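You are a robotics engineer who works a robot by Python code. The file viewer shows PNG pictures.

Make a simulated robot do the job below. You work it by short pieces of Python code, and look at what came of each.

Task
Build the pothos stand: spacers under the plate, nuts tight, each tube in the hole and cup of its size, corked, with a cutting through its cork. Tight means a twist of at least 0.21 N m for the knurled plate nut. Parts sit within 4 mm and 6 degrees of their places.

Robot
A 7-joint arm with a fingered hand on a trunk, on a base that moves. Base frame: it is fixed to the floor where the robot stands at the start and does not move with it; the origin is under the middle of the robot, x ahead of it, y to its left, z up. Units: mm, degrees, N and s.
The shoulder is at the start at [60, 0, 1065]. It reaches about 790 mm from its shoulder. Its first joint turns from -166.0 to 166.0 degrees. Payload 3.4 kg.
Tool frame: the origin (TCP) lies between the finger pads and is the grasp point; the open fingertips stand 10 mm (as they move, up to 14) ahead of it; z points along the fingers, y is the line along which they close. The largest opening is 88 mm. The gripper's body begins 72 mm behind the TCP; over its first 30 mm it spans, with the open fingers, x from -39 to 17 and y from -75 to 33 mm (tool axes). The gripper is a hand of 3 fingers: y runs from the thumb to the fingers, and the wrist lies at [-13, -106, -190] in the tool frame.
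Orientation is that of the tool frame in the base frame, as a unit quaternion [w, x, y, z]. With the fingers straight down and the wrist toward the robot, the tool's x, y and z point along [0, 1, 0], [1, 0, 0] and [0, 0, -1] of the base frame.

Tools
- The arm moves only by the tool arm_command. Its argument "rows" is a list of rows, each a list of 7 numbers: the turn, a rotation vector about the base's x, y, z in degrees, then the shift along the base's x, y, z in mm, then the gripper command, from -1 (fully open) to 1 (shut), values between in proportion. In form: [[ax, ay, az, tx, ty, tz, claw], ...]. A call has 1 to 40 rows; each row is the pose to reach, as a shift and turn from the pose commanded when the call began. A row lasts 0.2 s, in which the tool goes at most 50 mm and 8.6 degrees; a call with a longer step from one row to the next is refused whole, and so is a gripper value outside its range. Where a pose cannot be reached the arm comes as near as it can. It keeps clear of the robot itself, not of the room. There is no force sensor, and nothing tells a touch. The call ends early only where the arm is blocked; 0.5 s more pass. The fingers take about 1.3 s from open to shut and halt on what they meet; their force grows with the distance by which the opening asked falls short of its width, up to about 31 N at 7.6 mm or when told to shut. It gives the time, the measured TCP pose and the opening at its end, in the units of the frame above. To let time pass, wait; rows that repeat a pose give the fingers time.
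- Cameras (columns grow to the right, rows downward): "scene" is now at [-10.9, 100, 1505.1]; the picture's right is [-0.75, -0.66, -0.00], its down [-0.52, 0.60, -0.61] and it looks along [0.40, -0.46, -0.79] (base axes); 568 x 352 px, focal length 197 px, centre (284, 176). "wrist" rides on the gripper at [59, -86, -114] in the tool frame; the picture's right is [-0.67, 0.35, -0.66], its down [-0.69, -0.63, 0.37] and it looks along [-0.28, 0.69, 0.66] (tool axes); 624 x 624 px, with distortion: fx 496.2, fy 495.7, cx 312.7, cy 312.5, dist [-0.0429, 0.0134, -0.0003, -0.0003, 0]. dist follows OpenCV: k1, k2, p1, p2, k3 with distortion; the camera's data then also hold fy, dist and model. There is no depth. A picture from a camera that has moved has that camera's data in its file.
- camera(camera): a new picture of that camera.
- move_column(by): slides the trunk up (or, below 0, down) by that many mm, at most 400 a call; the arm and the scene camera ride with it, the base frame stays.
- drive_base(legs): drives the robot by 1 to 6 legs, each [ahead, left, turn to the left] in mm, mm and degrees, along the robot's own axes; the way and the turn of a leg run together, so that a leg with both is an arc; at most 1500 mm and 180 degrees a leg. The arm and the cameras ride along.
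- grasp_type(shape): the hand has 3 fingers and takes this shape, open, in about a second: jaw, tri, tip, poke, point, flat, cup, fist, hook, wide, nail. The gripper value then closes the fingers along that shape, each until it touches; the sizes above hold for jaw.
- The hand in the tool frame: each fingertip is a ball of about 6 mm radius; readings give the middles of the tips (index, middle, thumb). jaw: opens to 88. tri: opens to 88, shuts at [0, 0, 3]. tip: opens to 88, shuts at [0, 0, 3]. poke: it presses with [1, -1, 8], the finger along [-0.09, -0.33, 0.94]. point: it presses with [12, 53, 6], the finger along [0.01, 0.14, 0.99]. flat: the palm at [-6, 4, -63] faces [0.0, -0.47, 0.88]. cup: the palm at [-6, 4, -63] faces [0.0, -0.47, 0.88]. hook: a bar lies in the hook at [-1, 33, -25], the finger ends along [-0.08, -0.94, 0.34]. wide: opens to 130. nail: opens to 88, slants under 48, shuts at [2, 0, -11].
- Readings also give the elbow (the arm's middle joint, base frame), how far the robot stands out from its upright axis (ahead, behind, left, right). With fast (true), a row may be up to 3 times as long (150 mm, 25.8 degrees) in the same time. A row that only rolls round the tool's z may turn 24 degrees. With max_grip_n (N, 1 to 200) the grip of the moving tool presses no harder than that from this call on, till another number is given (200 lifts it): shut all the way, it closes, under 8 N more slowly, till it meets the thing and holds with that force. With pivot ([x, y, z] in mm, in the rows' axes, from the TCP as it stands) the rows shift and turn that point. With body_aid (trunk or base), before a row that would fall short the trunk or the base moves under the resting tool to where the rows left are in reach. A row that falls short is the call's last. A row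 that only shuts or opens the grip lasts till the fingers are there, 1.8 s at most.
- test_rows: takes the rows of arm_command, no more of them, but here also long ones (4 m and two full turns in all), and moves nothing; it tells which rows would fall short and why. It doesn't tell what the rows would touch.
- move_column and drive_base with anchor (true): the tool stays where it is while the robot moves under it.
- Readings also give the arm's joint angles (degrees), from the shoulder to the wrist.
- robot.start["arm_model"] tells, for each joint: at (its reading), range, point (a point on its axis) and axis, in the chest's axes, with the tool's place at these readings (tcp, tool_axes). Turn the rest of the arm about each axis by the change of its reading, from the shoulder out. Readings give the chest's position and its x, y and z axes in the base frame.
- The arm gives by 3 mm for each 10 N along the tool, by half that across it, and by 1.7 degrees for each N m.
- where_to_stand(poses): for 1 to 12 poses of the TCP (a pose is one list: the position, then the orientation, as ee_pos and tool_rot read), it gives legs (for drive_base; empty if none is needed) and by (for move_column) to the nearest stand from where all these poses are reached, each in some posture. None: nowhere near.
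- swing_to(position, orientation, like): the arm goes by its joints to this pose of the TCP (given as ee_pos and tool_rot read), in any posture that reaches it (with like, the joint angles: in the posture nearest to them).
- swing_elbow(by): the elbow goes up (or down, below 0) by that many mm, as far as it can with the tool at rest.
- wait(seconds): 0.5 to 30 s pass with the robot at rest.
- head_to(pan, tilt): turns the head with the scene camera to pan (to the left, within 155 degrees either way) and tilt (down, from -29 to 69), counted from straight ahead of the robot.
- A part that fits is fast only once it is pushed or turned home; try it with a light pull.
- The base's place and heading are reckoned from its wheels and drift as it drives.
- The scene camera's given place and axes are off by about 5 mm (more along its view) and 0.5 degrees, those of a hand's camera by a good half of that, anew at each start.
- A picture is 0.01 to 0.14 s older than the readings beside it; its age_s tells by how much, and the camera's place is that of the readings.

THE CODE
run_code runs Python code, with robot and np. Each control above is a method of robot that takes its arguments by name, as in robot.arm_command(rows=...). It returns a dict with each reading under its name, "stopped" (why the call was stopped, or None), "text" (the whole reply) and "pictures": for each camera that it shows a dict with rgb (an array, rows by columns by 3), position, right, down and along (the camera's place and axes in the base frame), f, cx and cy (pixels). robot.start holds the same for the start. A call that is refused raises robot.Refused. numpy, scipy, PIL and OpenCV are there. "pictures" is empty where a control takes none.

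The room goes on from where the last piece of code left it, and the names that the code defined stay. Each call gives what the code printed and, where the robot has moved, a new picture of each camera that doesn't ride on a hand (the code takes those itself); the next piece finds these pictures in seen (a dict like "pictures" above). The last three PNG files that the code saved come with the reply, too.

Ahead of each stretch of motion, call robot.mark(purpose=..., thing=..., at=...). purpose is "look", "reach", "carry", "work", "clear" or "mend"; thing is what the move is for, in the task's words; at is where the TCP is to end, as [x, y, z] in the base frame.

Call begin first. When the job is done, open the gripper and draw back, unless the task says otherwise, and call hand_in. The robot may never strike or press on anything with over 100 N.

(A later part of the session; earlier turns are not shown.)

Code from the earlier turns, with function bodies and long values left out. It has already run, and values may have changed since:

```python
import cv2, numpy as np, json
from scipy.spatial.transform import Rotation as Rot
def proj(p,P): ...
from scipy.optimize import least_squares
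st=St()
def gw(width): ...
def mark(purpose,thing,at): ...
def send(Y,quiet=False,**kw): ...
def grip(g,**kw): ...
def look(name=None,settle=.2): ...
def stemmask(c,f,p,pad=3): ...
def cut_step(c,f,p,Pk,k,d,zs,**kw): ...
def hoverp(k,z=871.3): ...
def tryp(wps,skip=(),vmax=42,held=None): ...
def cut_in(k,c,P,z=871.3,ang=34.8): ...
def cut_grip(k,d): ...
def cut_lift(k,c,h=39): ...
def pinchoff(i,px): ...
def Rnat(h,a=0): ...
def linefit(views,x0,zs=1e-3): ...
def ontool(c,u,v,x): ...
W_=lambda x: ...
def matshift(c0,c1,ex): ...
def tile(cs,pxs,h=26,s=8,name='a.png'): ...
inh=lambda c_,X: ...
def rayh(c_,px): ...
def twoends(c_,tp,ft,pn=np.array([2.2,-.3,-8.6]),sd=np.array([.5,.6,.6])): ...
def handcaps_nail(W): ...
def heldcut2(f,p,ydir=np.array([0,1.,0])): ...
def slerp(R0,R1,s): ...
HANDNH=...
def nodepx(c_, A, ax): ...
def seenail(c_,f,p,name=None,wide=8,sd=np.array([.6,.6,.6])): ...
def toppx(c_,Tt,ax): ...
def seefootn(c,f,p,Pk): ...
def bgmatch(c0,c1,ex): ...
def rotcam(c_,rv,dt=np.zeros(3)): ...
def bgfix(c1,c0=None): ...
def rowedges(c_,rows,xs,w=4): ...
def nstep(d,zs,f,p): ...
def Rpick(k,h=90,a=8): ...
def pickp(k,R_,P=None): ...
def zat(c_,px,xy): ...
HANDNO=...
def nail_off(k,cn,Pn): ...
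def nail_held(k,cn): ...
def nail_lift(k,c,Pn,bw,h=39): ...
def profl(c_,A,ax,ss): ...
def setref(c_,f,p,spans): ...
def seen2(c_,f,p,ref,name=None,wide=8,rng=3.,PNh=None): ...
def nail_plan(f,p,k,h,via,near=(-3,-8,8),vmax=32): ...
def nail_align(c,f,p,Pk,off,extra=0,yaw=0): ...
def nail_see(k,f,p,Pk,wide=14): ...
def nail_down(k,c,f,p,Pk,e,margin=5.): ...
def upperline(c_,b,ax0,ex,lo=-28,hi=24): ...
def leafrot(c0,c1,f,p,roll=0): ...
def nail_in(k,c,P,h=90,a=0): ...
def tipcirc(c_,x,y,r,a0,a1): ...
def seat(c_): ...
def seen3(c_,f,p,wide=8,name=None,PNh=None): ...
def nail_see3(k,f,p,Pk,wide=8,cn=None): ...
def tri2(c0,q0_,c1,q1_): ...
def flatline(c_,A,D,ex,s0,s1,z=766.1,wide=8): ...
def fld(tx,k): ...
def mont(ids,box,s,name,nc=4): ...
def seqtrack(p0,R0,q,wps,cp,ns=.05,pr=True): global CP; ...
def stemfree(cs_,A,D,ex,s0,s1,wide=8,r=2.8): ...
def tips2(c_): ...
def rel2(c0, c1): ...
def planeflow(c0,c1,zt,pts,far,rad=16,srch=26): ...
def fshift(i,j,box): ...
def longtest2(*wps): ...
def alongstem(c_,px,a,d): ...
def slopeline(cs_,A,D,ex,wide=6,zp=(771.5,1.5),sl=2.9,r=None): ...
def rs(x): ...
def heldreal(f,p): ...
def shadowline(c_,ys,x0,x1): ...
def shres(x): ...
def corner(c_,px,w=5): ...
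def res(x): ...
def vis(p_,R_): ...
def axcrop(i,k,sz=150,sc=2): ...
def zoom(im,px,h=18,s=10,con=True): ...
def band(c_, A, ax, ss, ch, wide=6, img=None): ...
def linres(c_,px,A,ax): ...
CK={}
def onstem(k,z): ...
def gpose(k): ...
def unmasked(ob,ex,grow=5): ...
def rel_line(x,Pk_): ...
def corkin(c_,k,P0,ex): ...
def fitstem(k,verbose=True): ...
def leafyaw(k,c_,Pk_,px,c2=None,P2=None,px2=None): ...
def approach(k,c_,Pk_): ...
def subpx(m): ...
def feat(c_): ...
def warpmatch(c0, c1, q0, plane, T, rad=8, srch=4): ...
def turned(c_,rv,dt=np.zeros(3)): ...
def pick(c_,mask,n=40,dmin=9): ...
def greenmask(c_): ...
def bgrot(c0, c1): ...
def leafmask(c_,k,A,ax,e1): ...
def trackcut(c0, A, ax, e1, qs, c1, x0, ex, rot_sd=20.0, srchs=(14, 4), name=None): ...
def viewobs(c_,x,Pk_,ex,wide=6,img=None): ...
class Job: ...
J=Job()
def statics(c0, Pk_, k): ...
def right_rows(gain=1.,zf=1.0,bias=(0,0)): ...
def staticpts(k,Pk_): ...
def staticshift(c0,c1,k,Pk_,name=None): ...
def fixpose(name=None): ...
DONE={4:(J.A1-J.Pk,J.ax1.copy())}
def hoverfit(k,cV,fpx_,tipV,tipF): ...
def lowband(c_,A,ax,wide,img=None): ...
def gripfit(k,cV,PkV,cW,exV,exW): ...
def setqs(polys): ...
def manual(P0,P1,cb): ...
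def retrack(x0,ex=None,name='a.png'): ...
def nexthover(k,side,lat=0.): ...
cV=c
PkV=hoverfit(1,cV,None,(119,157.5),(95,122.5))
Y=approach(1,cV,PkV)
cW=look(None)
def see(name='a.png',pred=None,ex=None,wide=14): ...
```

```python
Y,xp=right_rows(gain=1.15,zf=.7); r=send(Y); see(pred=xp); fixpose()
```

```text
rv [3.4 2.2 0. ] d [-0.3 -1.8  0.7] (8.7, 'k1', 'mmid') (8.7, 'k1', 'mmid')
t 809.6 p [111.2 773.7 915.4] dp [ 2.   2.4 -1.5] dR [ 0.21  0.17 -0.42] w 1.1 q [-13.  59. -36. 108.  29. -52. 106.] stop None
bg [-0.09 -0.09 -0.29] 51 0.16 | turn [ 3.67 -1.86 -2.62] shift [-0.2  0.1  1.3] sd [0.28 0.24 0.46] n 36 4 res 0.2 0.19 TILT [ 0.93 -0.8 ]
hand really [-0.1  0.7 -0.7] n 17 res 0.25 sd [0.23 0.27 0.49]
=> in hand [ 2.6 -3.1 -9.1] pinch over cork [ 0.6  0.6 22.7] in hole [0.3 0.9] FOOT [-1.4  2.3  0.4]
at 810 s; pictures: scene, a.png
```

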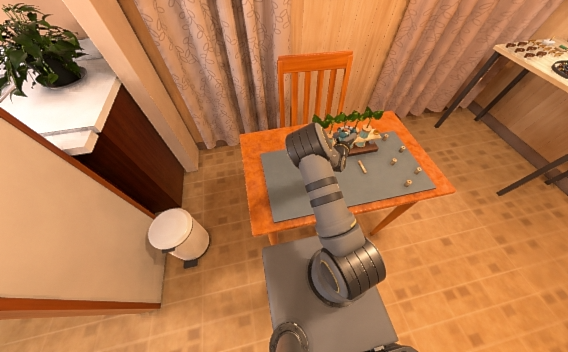

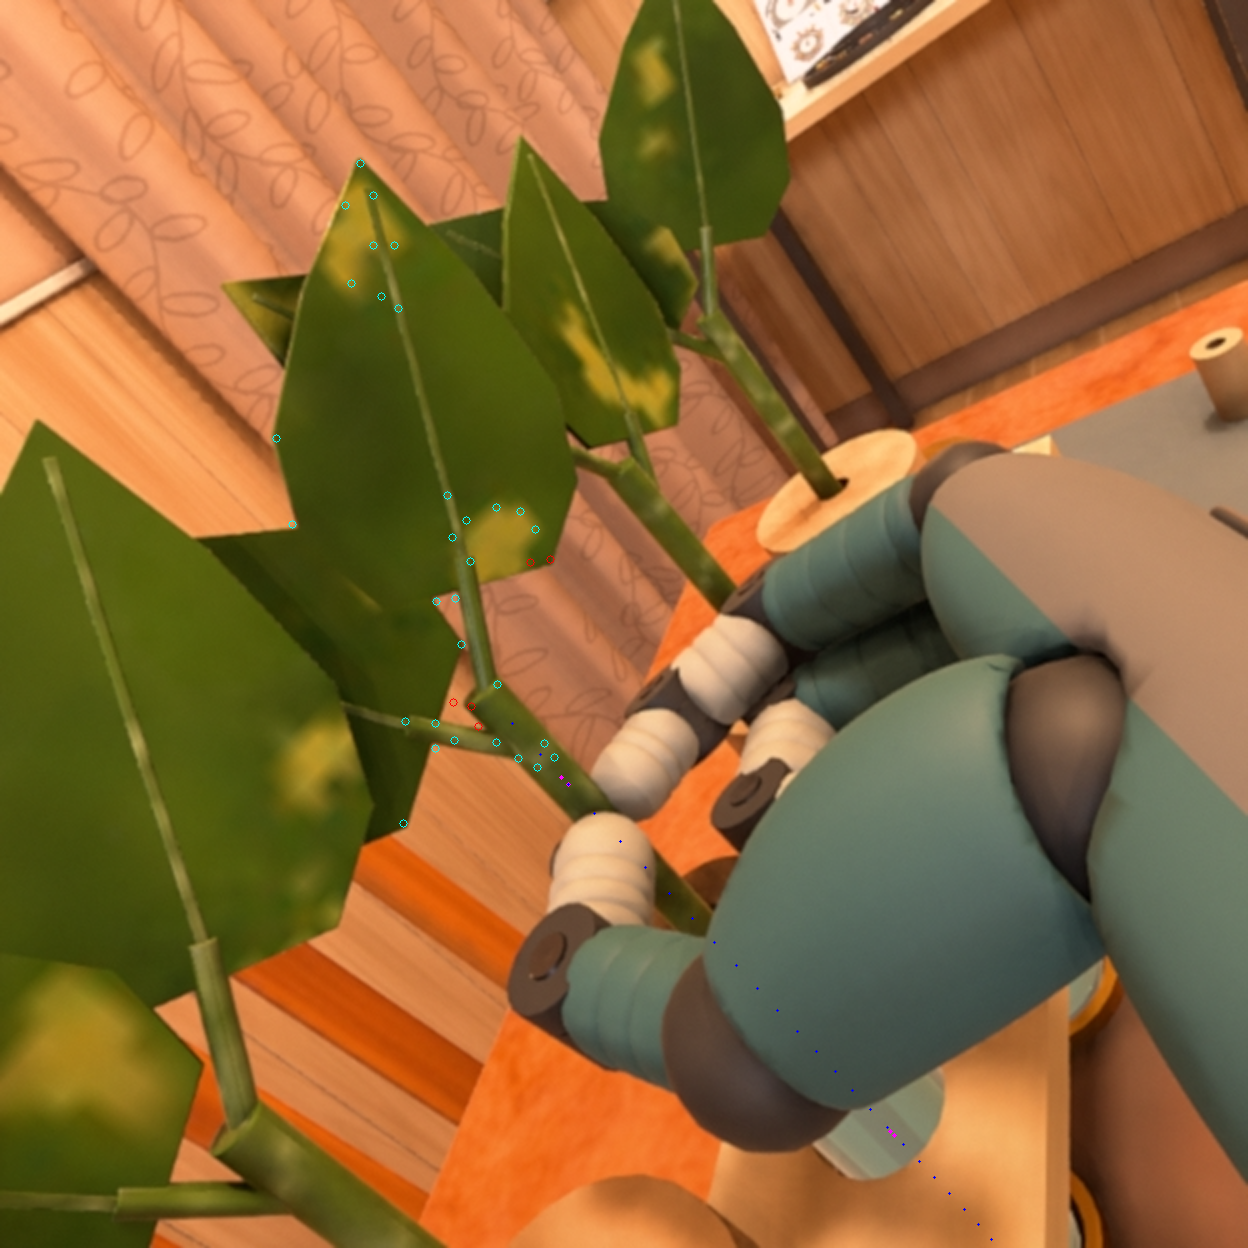

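```python
Y,xp=right_rows(gain=1.,zf=.4); r=send(Y); see(pred=xp); fixpose()
```

```text
rv [-0.8 -0.9  0. ] d [-0.6 -0.6 -0.1] (9.2, 'k1', 'mmid') (9.2, 'k1', 'mmid')
t 810.4 p [108.2 771.7 916.6] dp [-0.5  0.9 -0.2] dR [ 0.02  0.25 -0.35] w 1.1 q [-14.  59. -36. 108.  29. -52. 105.] stop None
bg [-0.06 -0.11 -0.25] 52 0.22 | turn [ 2.36 -2.49 -2.62] shift [-2.1 -1.7  2.1] sd [0.24 0.2  0.38] n 41 4 res 0.18 0.07 TILT [0.32 0.52]
hand really [ 1.1  0.7 -1.2] n 15 res 0.29 sd [0.36 0.3  0.64]
=> in hand [ 2.5 -3.2 -9.3] pinch over cork [-0.4 -0.7 22.8] in hole [-0.5 -0.9] FOOT [-1.1 -1.8  0.6]
at 810 s; pictures: scene, a.png
```

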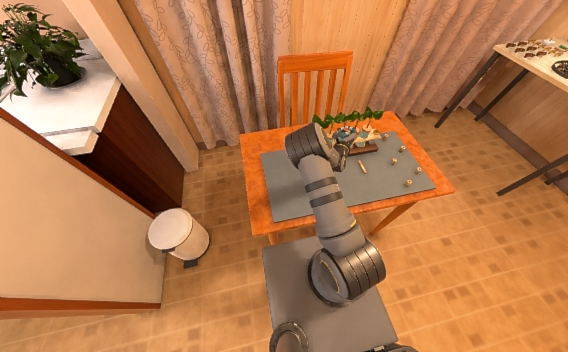

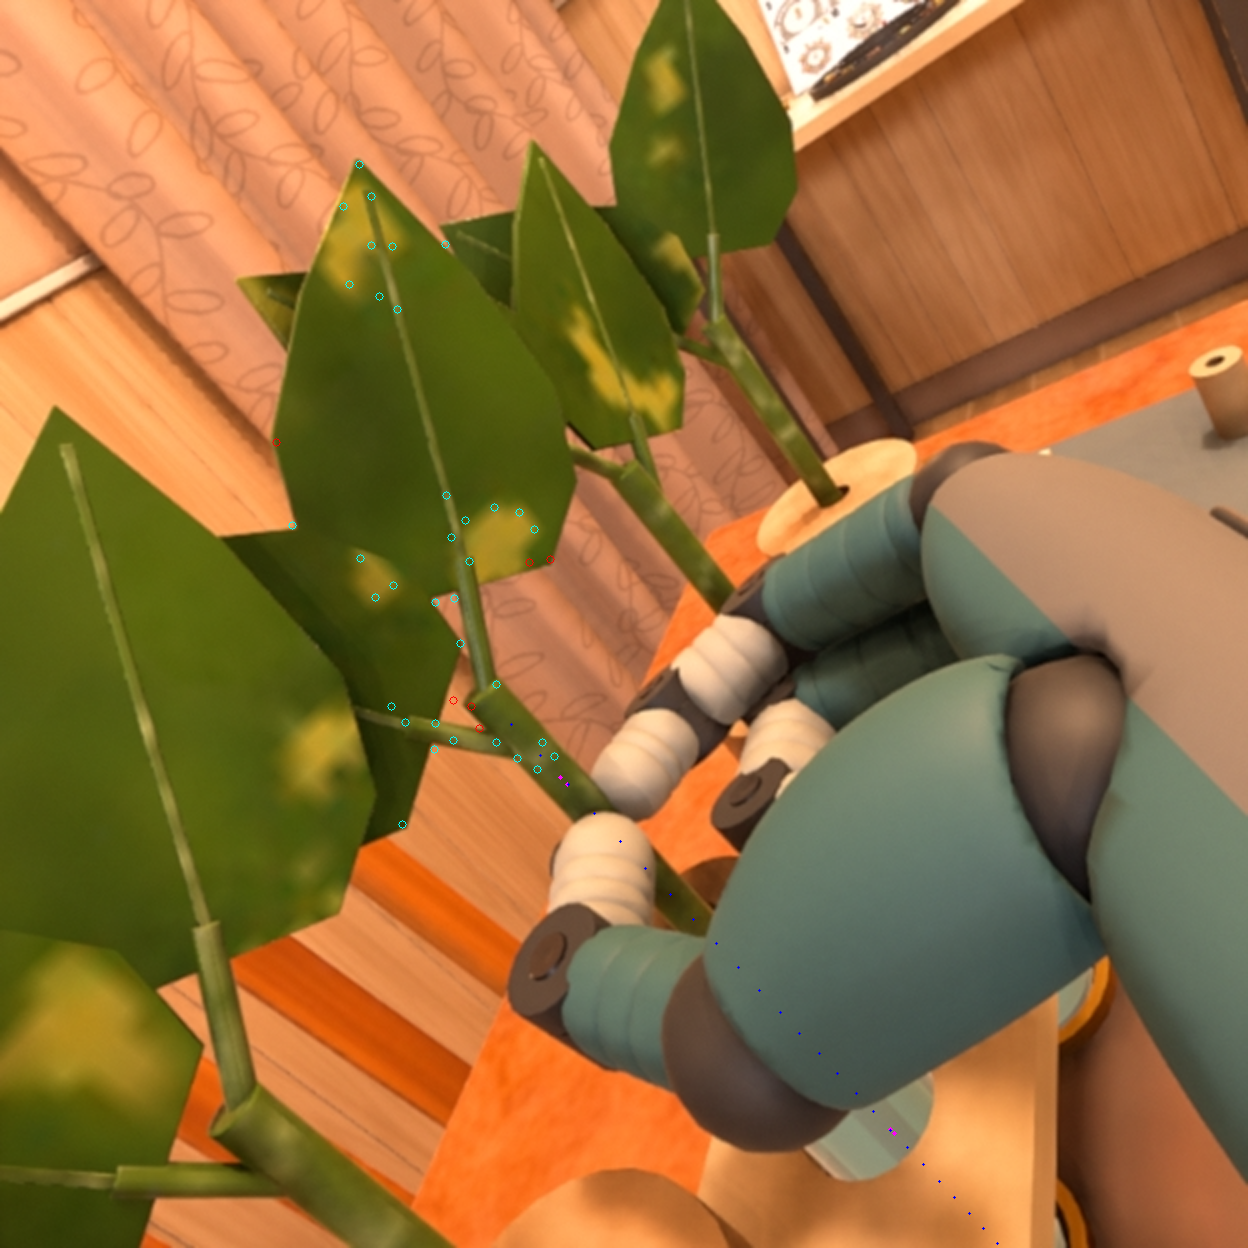

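```python
r=grip(gw(20)); see(pred=J.x,ex=HANDNO); fixpose()
```

```text
t 811.7 p [108.  771.8 916.7] dp [-0.6  1.  -0.1] dR [ 0.07  0.02 -0.26] w 19.4 q [-14.  59. -36. 108.  29. -52. 105.] stop None
bg [-0.03 -0.16 -0.24] 53 0.17 | turn [ 1.13 -2.26 -6.48] shift [-1.9  0.4  1. ] sd [0.32 0.21 0.5 ] n 39 14 res 0.22 0.16 TILT [0.74 1.62]
hand really [ 1.1  0.8 -1.4] n 20 res 0.27 sd [0.16 0.2  0.34]
=> in hand [ 2.8 -2.9 -6.8] pinch over cork [-0.   2.  22.6] in hole [-0.3  1.3] FOOT [-1.6 -1.5 -0.5]
at 812 s; pictures: scene, a.png
```

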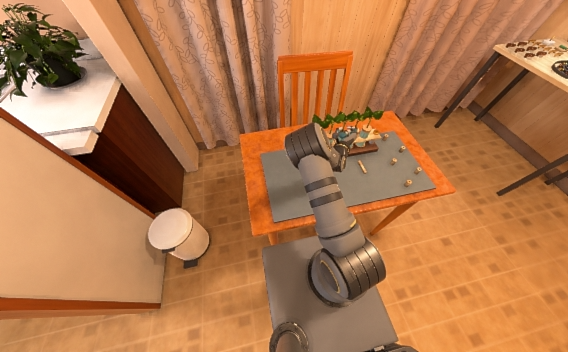

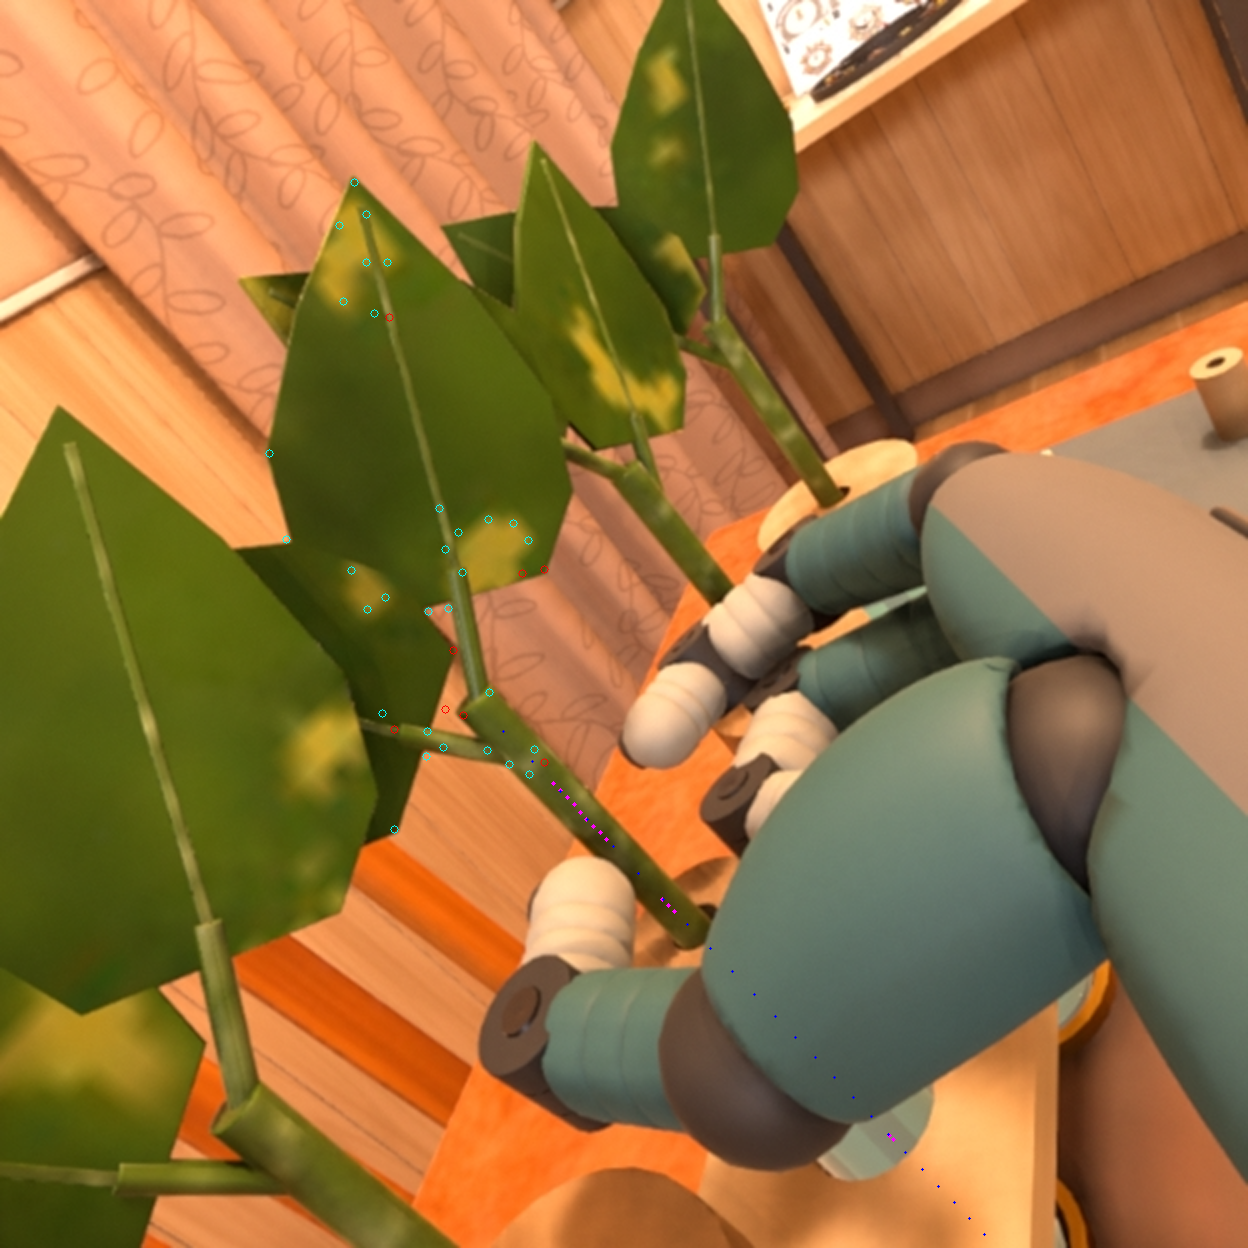

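```python
DONE[1]=(J.A1-J.Pk,J.ax1.copy()); PNs=np.array([2.6,-2.4,-9.4]); ZP=920.3
Y=nexthover(5,1); mark('mend','cutting in the widest tube: set it straight',gpose(5))
r=send(Y); c=look('w.png'); cV=c
```

```text
hand (14.1, 'k5', 'tmid', [109.0, 762.0, 917.0]) | held None
14.1
t 813.3 p [ 50.9 734.4 917.4] dp [ 0.7  1.8 -1.2] dR [ 0.33  0.17 -0.35] w 19.6 q [-24.  53. -36. 122.  36. -56. 100.] stop None
at 813 s; pictures: scene, w.png
```

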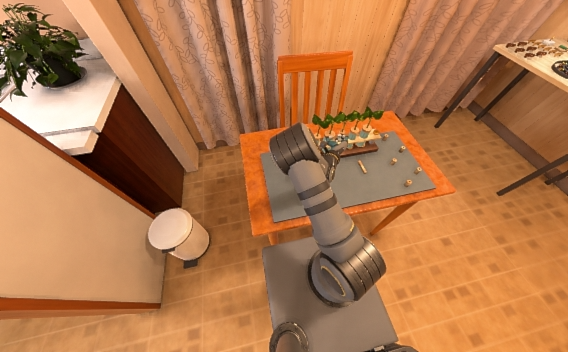

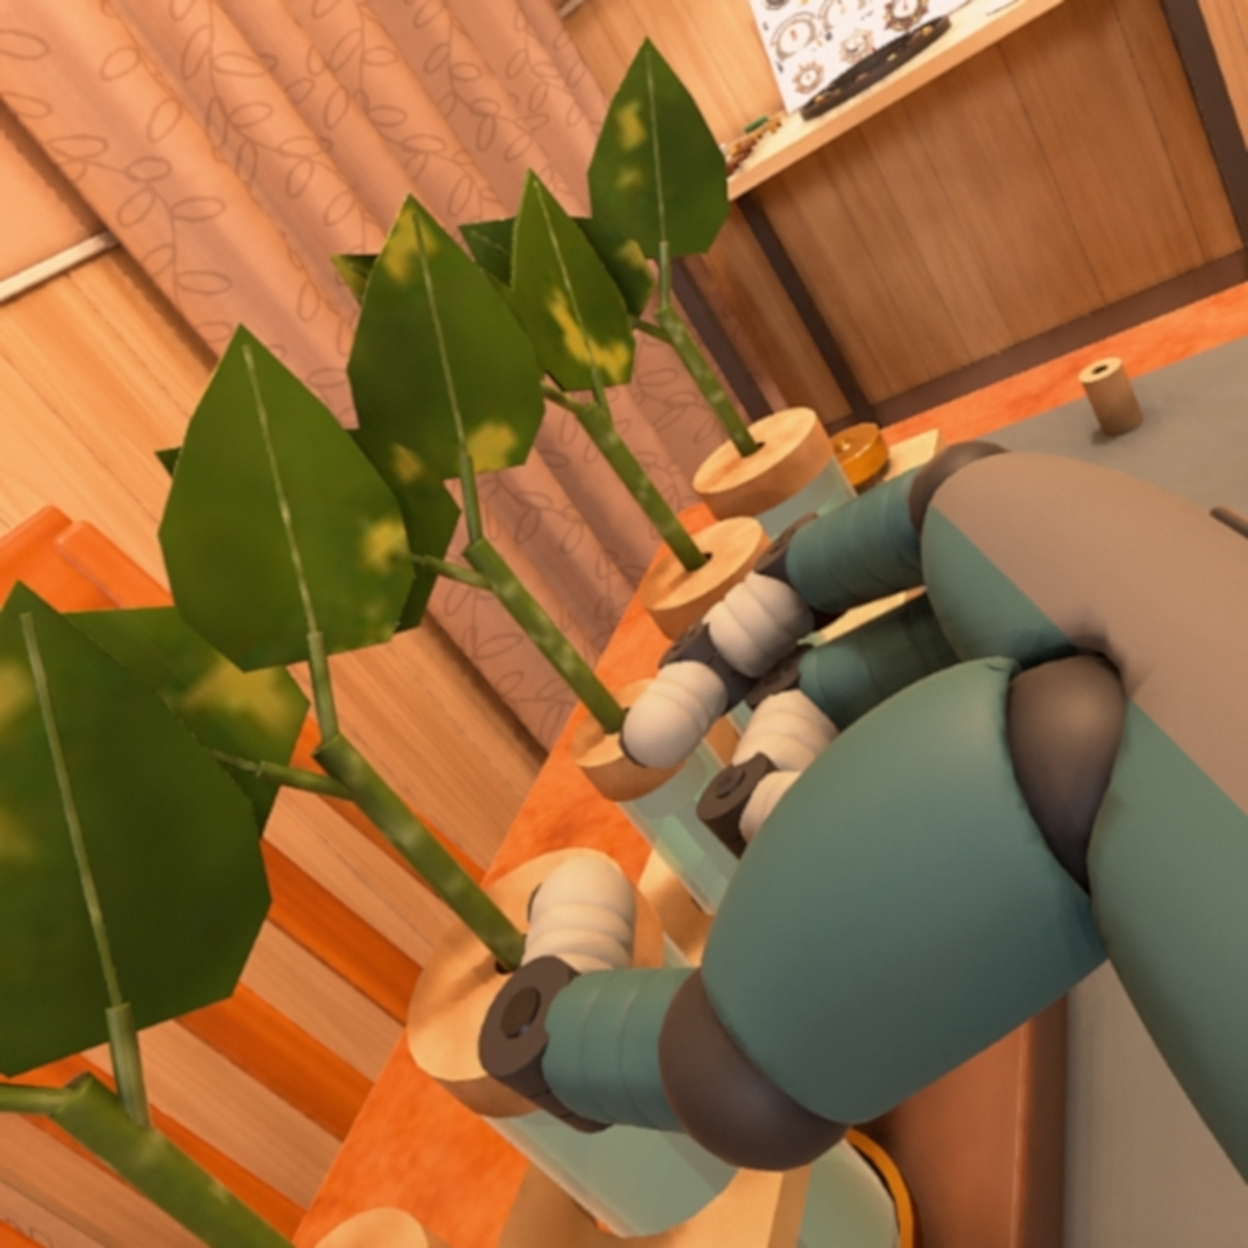

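```python
PkV=hoverfit(5,cV,None,(120,161.5),(47,151)); Y=approach(5,cV,PkV)
assert np.linalg.norm((PkV-CK[5])[:2])<4 and abs(PkV[2]-896.3)<1.5
r=send(Y); cW=look(None)
gripfit(5,cV,PkV,cW,[[(8,288),(80,345),(125,400),(138,450),(118,500),(0,540)],[(172,210),(235,210),(235,320),(200,318),(208,280),(198,248)],[(75,222),(92,222),(86,242)]],[])
```

```text
P [ 47.38 763.64 897.03] yaw 0.0 tilt [-0.2  0. ] sd [0.1 0.2 0.2 0.3 0.2 0.6] [(0, 25, 0.14), (2, 10, 0.21), (3, 5, 0.12)]
5 foot [-6.  -5.2] in hole [0.2 0.1] tilt [3.54 3.01] sd [0.91 0.85] max res 0.9 [47, 20]
foot px [404.1 634.6]
leaf point L 206.7 radius 32.4 yaw -23.5 gap 0.2
d [ 1.4 40.4 -0.7] (9.4, 'k5', 'mprox')
t 814.6 p [ 51.9 774.1 916.4] dp [ 0.4  1.  -1.5] dR [-0.1   0.26 -0.38] w 19.6 q [-22.  55. -35. 112.  39. -50.  96.] stop None
bg [-0.14  0.04 -0.09] 34 0.26 | turn [-0.14 -0.04  1.01] shift [ 0.5 -0.3 -0.7] sd [0.16 0.15 0.4 ] n 30 26 res 0.29 0.21 TILT [3.44 3.21]
5 foot [-5.7 -5.2] in hole [0.2 0.1] tilt [3.37 2.98] sd [0.83 0.84] max res 0.9 [47, 20, 25]
stem in hand [ 2.53 -1.92 -9.73] pinch over cork [ 1.7  1.4 24.8] 40
at 815 s; pictures: scene, a.png
```

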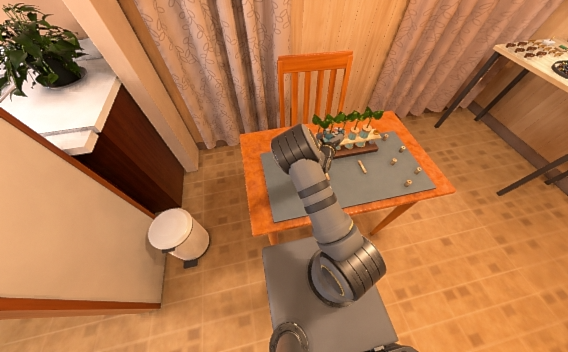

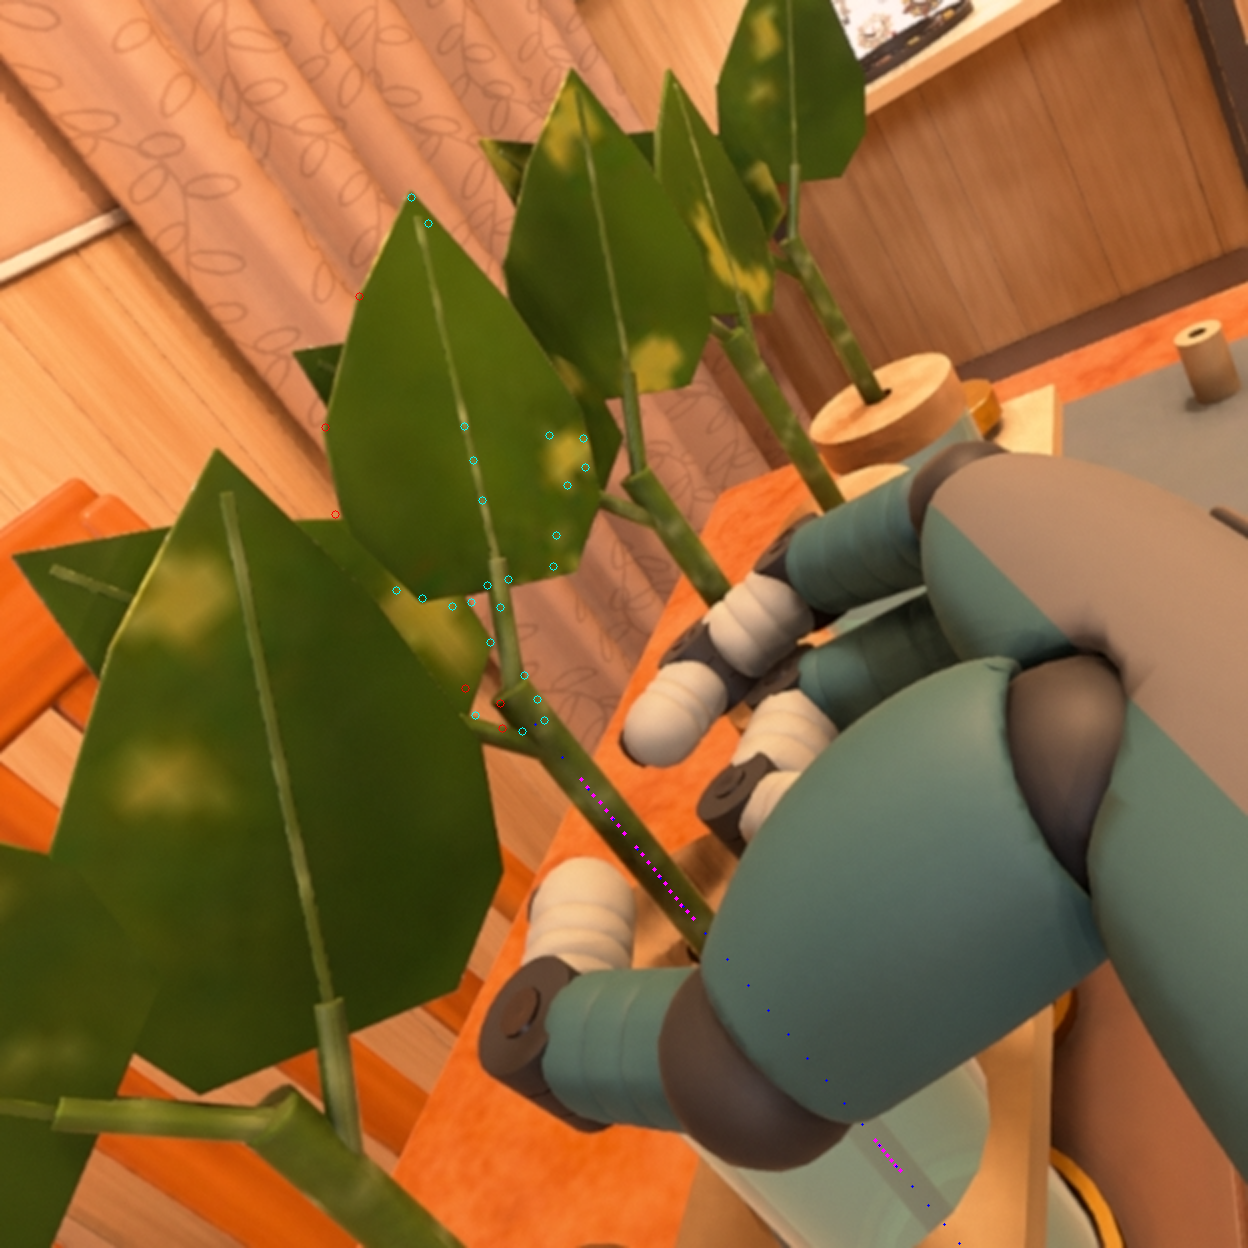

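```python
setqs([[(108,222),(165,280),(236,358),(254,440),(230,500),(0,560),(0,270),(85,262)],[(254,130),(400,130),(400,280),(303,262),(302,236),(290,200),(256,150)],[(143,172),(173,170),(165,205)]])
r=grip(1.); see(pred=np.array([0,-3.,0,0,0,0]),wide=26); fixpose()
```

```text
45
t 816.1 p [ 51.9 774.1 916.4] dp [ 0.4  1.  -1.5] dR [-0.1   0.26 -0.38] w 0.8 q [-22.  55. -35. 112.  39. -50.  96.] stop None
bg [-0.14  0.03 -0.07] 51 0.1 | turn [-0.09 -1.82  3.54] shift [-1.1  0.2  0.4] sd [0.26 0.26 0.32] n 37 7 res 0.27 0.02 TILT [1.37 3.22]
hand really [ 0.1 -0.   0.1] n 27 res 0.07 sd [0.15 0.13 0.29]
=> in hand [ 2.6 -3.9 -9.5] pinch over cork [-0.2  1.7 25. ] in hole [-0.8  0.2] FOOT [-3.2 -5.4  0.4]
at 816 s; pictures: scene, a.png
```

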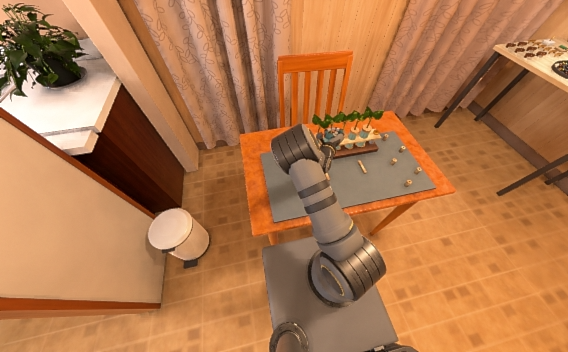

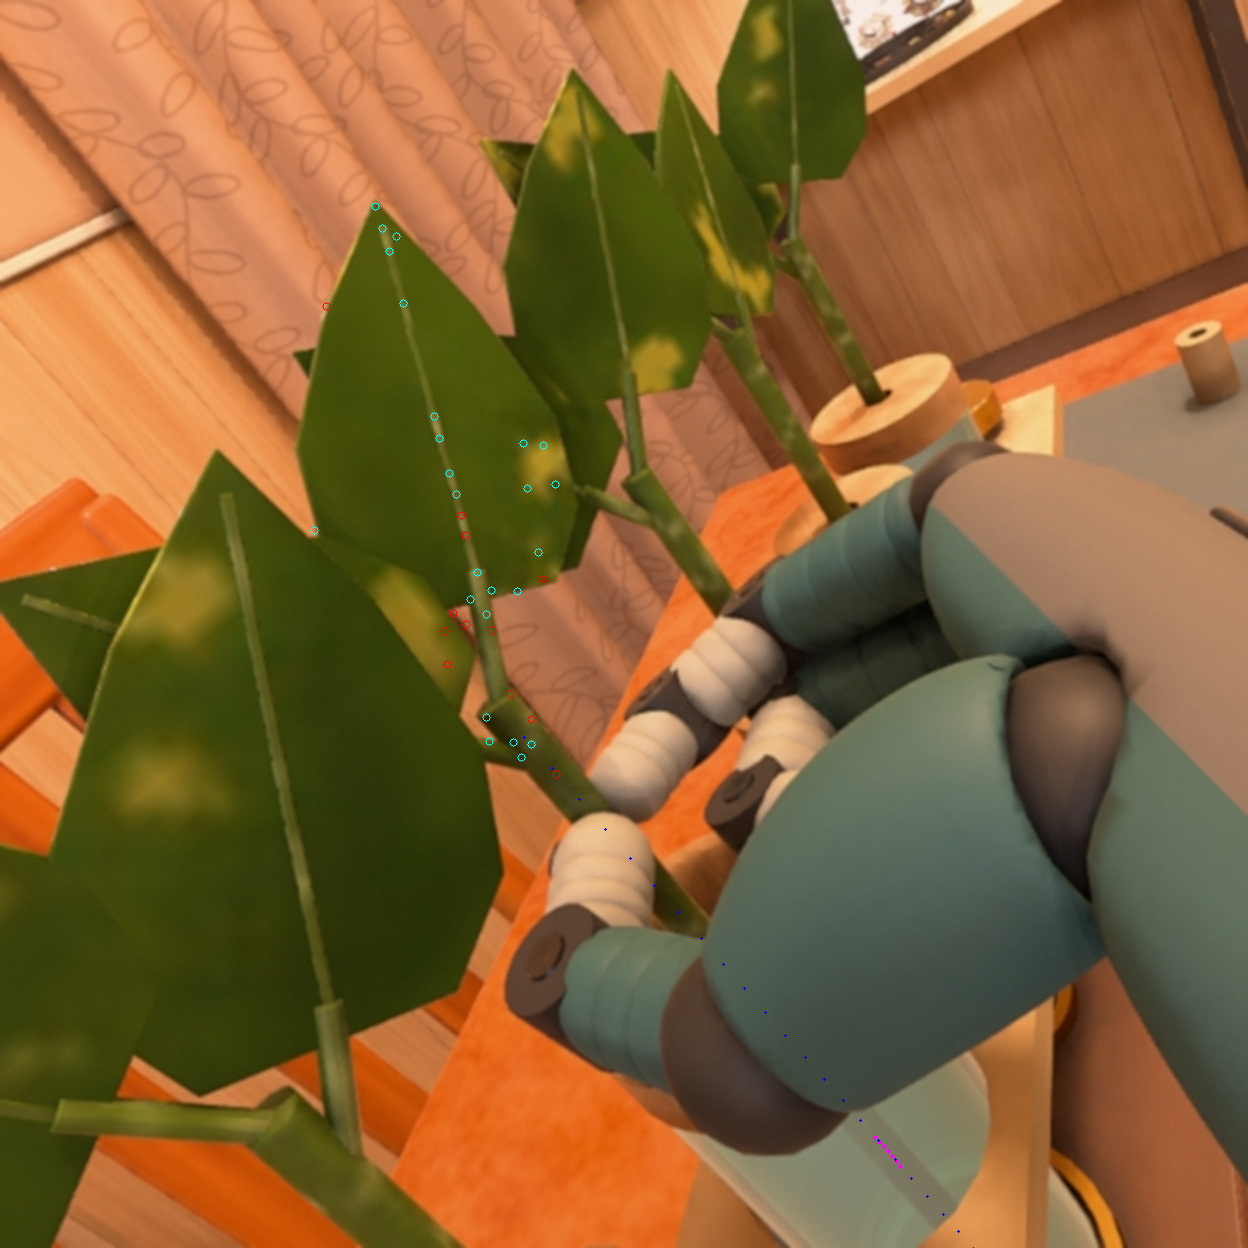

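```python
Y,xp=right_rows(gain=1.,zf=.7); r=send(Y); see(pred=xp); fixpose()
```

```text
rv [ 3.2 -1.4  0. ] d [ 0.3 -1.4  0.9] (9.7, 'k5', 'mmid') (9.7, 'k5', 'mmid')
t 817.0 p [ 51.9 772.7 918.4] dp [ 0.1  1.  -0.4] dR [-0.17  0.23 -0.36] w 0.7 q [-23.  58. -36. 112.  40. -54.  98.] stop None
bg [-0.25  0.07  0.03] 43 0.18 | turn [ 2.34 -4.26  3.66] shift [-0.1  0.1  0.8] sd [0.25 0.22 0.27] n 36 7 res 0.14 0.03 TILT [-1.01  0.71]
hand really [-0.3  0.3 -0.4] n 16 res 0.19 sd [0.29 0.27 0.54]
=> in hand [ 2.6 -4.2 -9.2] pinch over cork [-0.6  0.7 24.9] in hole [-0.2  0.4] FOOT [ 1.6 -0.8  0.1]
at 817 s; pictures: scene, a.png
```

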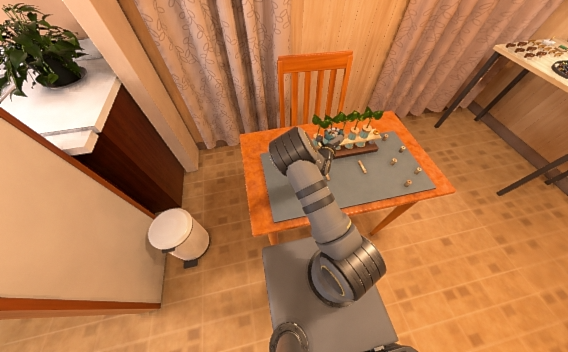

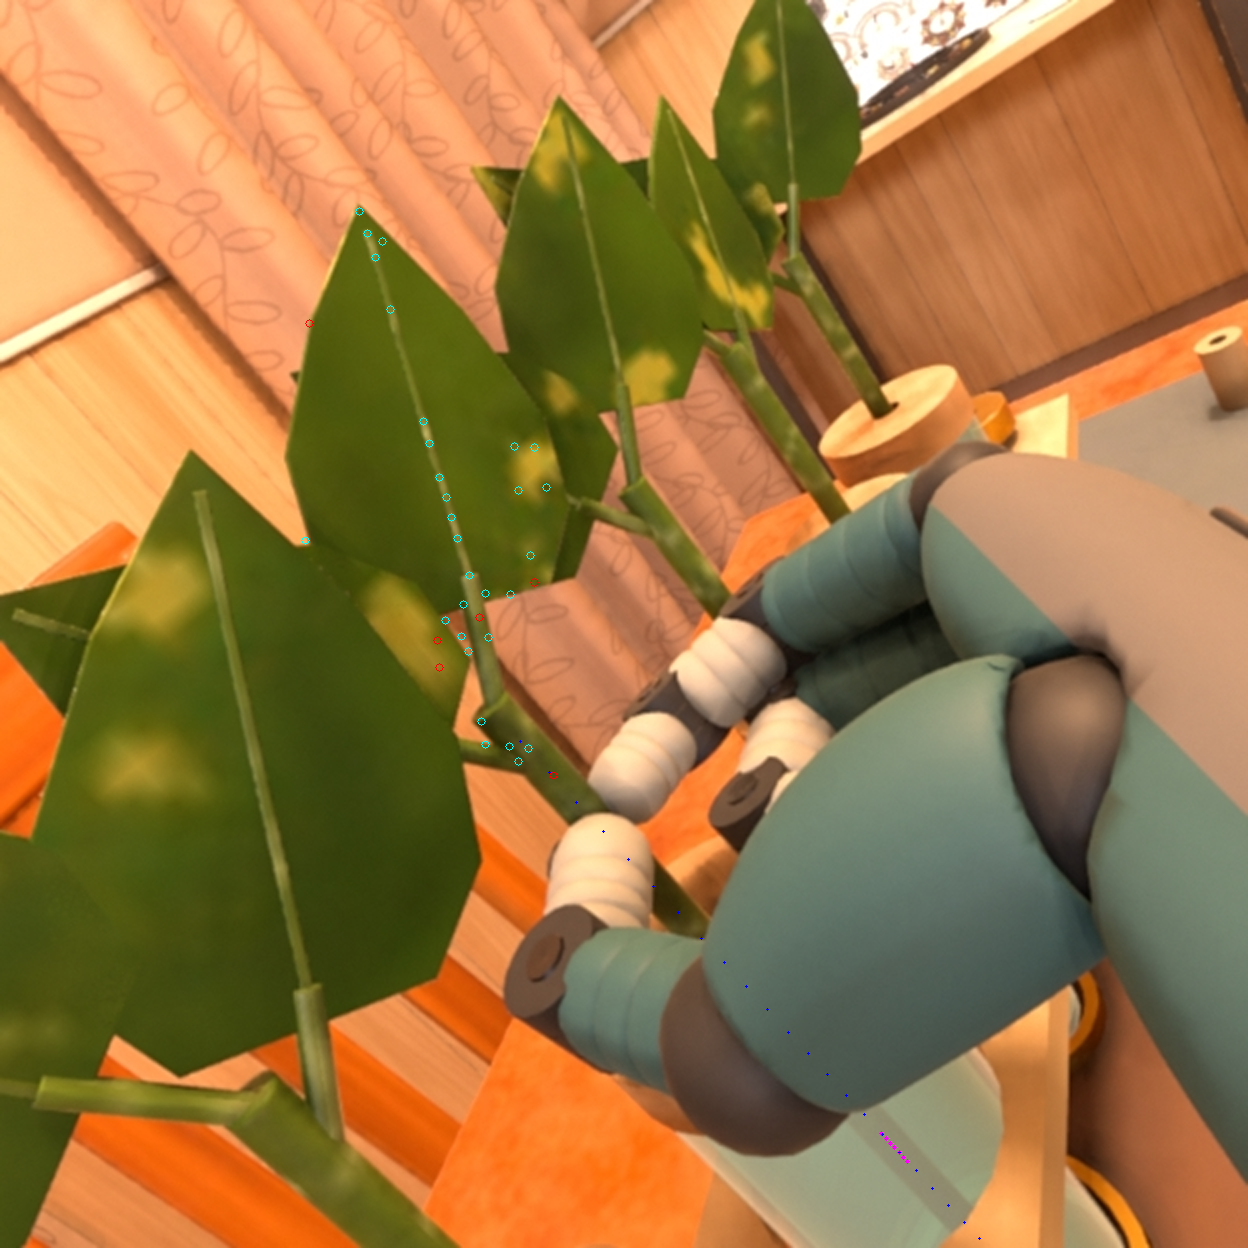

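```python
r=grip(gw(20)); see(pred=J.x,ex=HANDNO); fixpose()
```

```text
t 818.2 p [ 51.7 772.6 918.2] dp [-0.1  0.9 -0.6] dR [-0.04  0.43 -0.22] w 20.0 q [-23.  58. -36. 112.  40. -54.  98.] stop None
bg [-0.16  0.11  0.02] 45 0.16 | turn [ 2.16 -4.68  1.97] shift [-0.4  0.6  0.7] sd [0.26 0.23 0.31] n 37 17 res 0.14 0.26 TILT [-1.37  0.85]
hand really [-0.2  0.3 -0.4] n 18 res 0.17 sd [0.29 0.26 0.53]
=> in hand [ 2.7 -4.6 -8.6] pinch over cork [-1.1  1.3 24.6] in hole [-0.5  1. ] FOOT [ 1.9 -0.5  0. ]
at 818 s; pictures: scene, a.png
```

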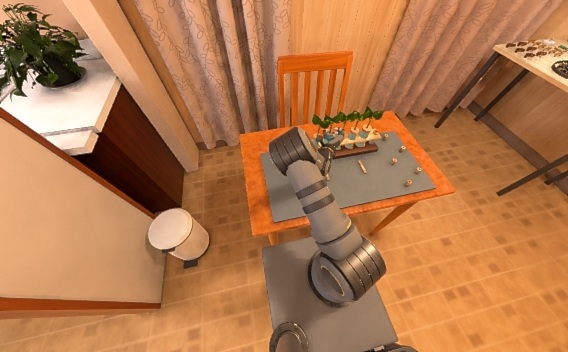

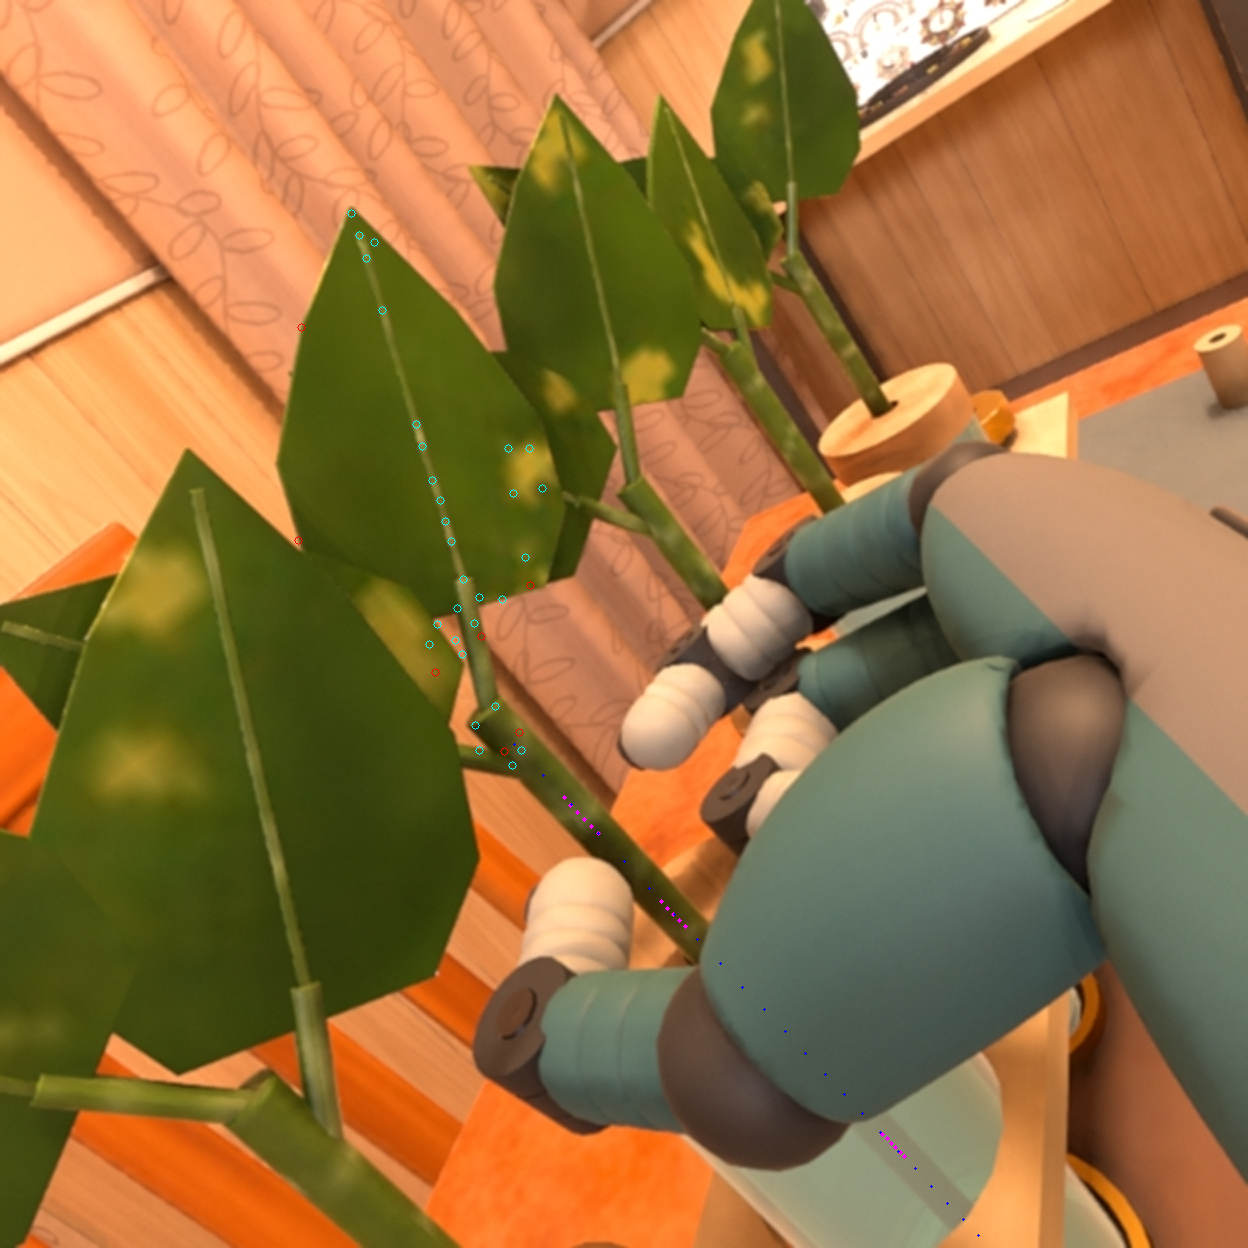

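```python
DONE[5]=(J.A1-J.Pk,J.ax1.copy()); PNs=np.array([2.6,-2.8,-9.6]); ZP=920.
Y=nexthover(2,1,lat=-1); mark('mend','leftmost cutting: set it straight',gpose(2))
r=send(Y); c=look('w.png'); cV=c
```

```text
hand (16.2, 'pl2', 'tmid', [52.0, 763.0, 919.0]) | held None
16.2
t 819.8 p [ -5.8 734.7 917.8] dp [ 0.6  2.5 -0.5] dR [ 0.2   0.   -0.18] w 19.2 q [-32.  50. -33. 124.  47. -56.  93.] stop None
at 820 s; pictures: scene, w.png
```

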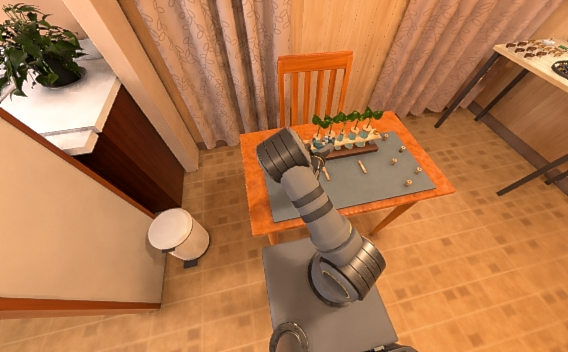

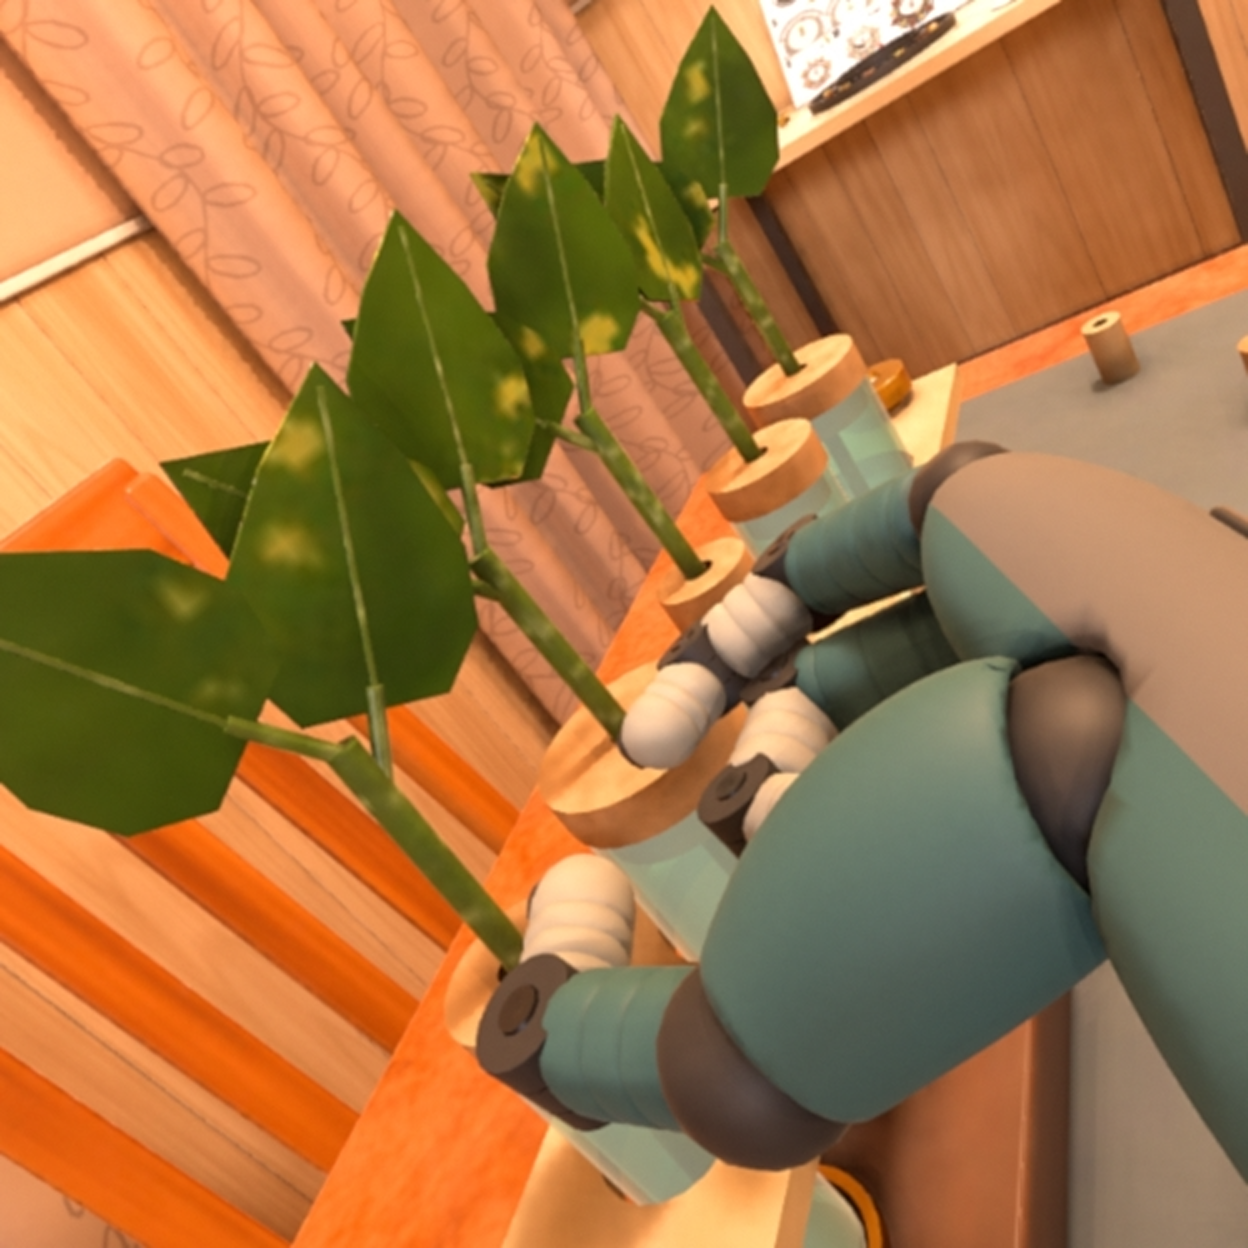

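```python
import inspect
print(st.p, st.g)
from PIL import Image
Image.fromarray(cV['rgb']).resize((1248,1248)).save('cV.png')
```

```text
[ -6.32030162 732.21755889 918.27247734] 0.5454545454545454
at 820 s; pictures: cV.png
```

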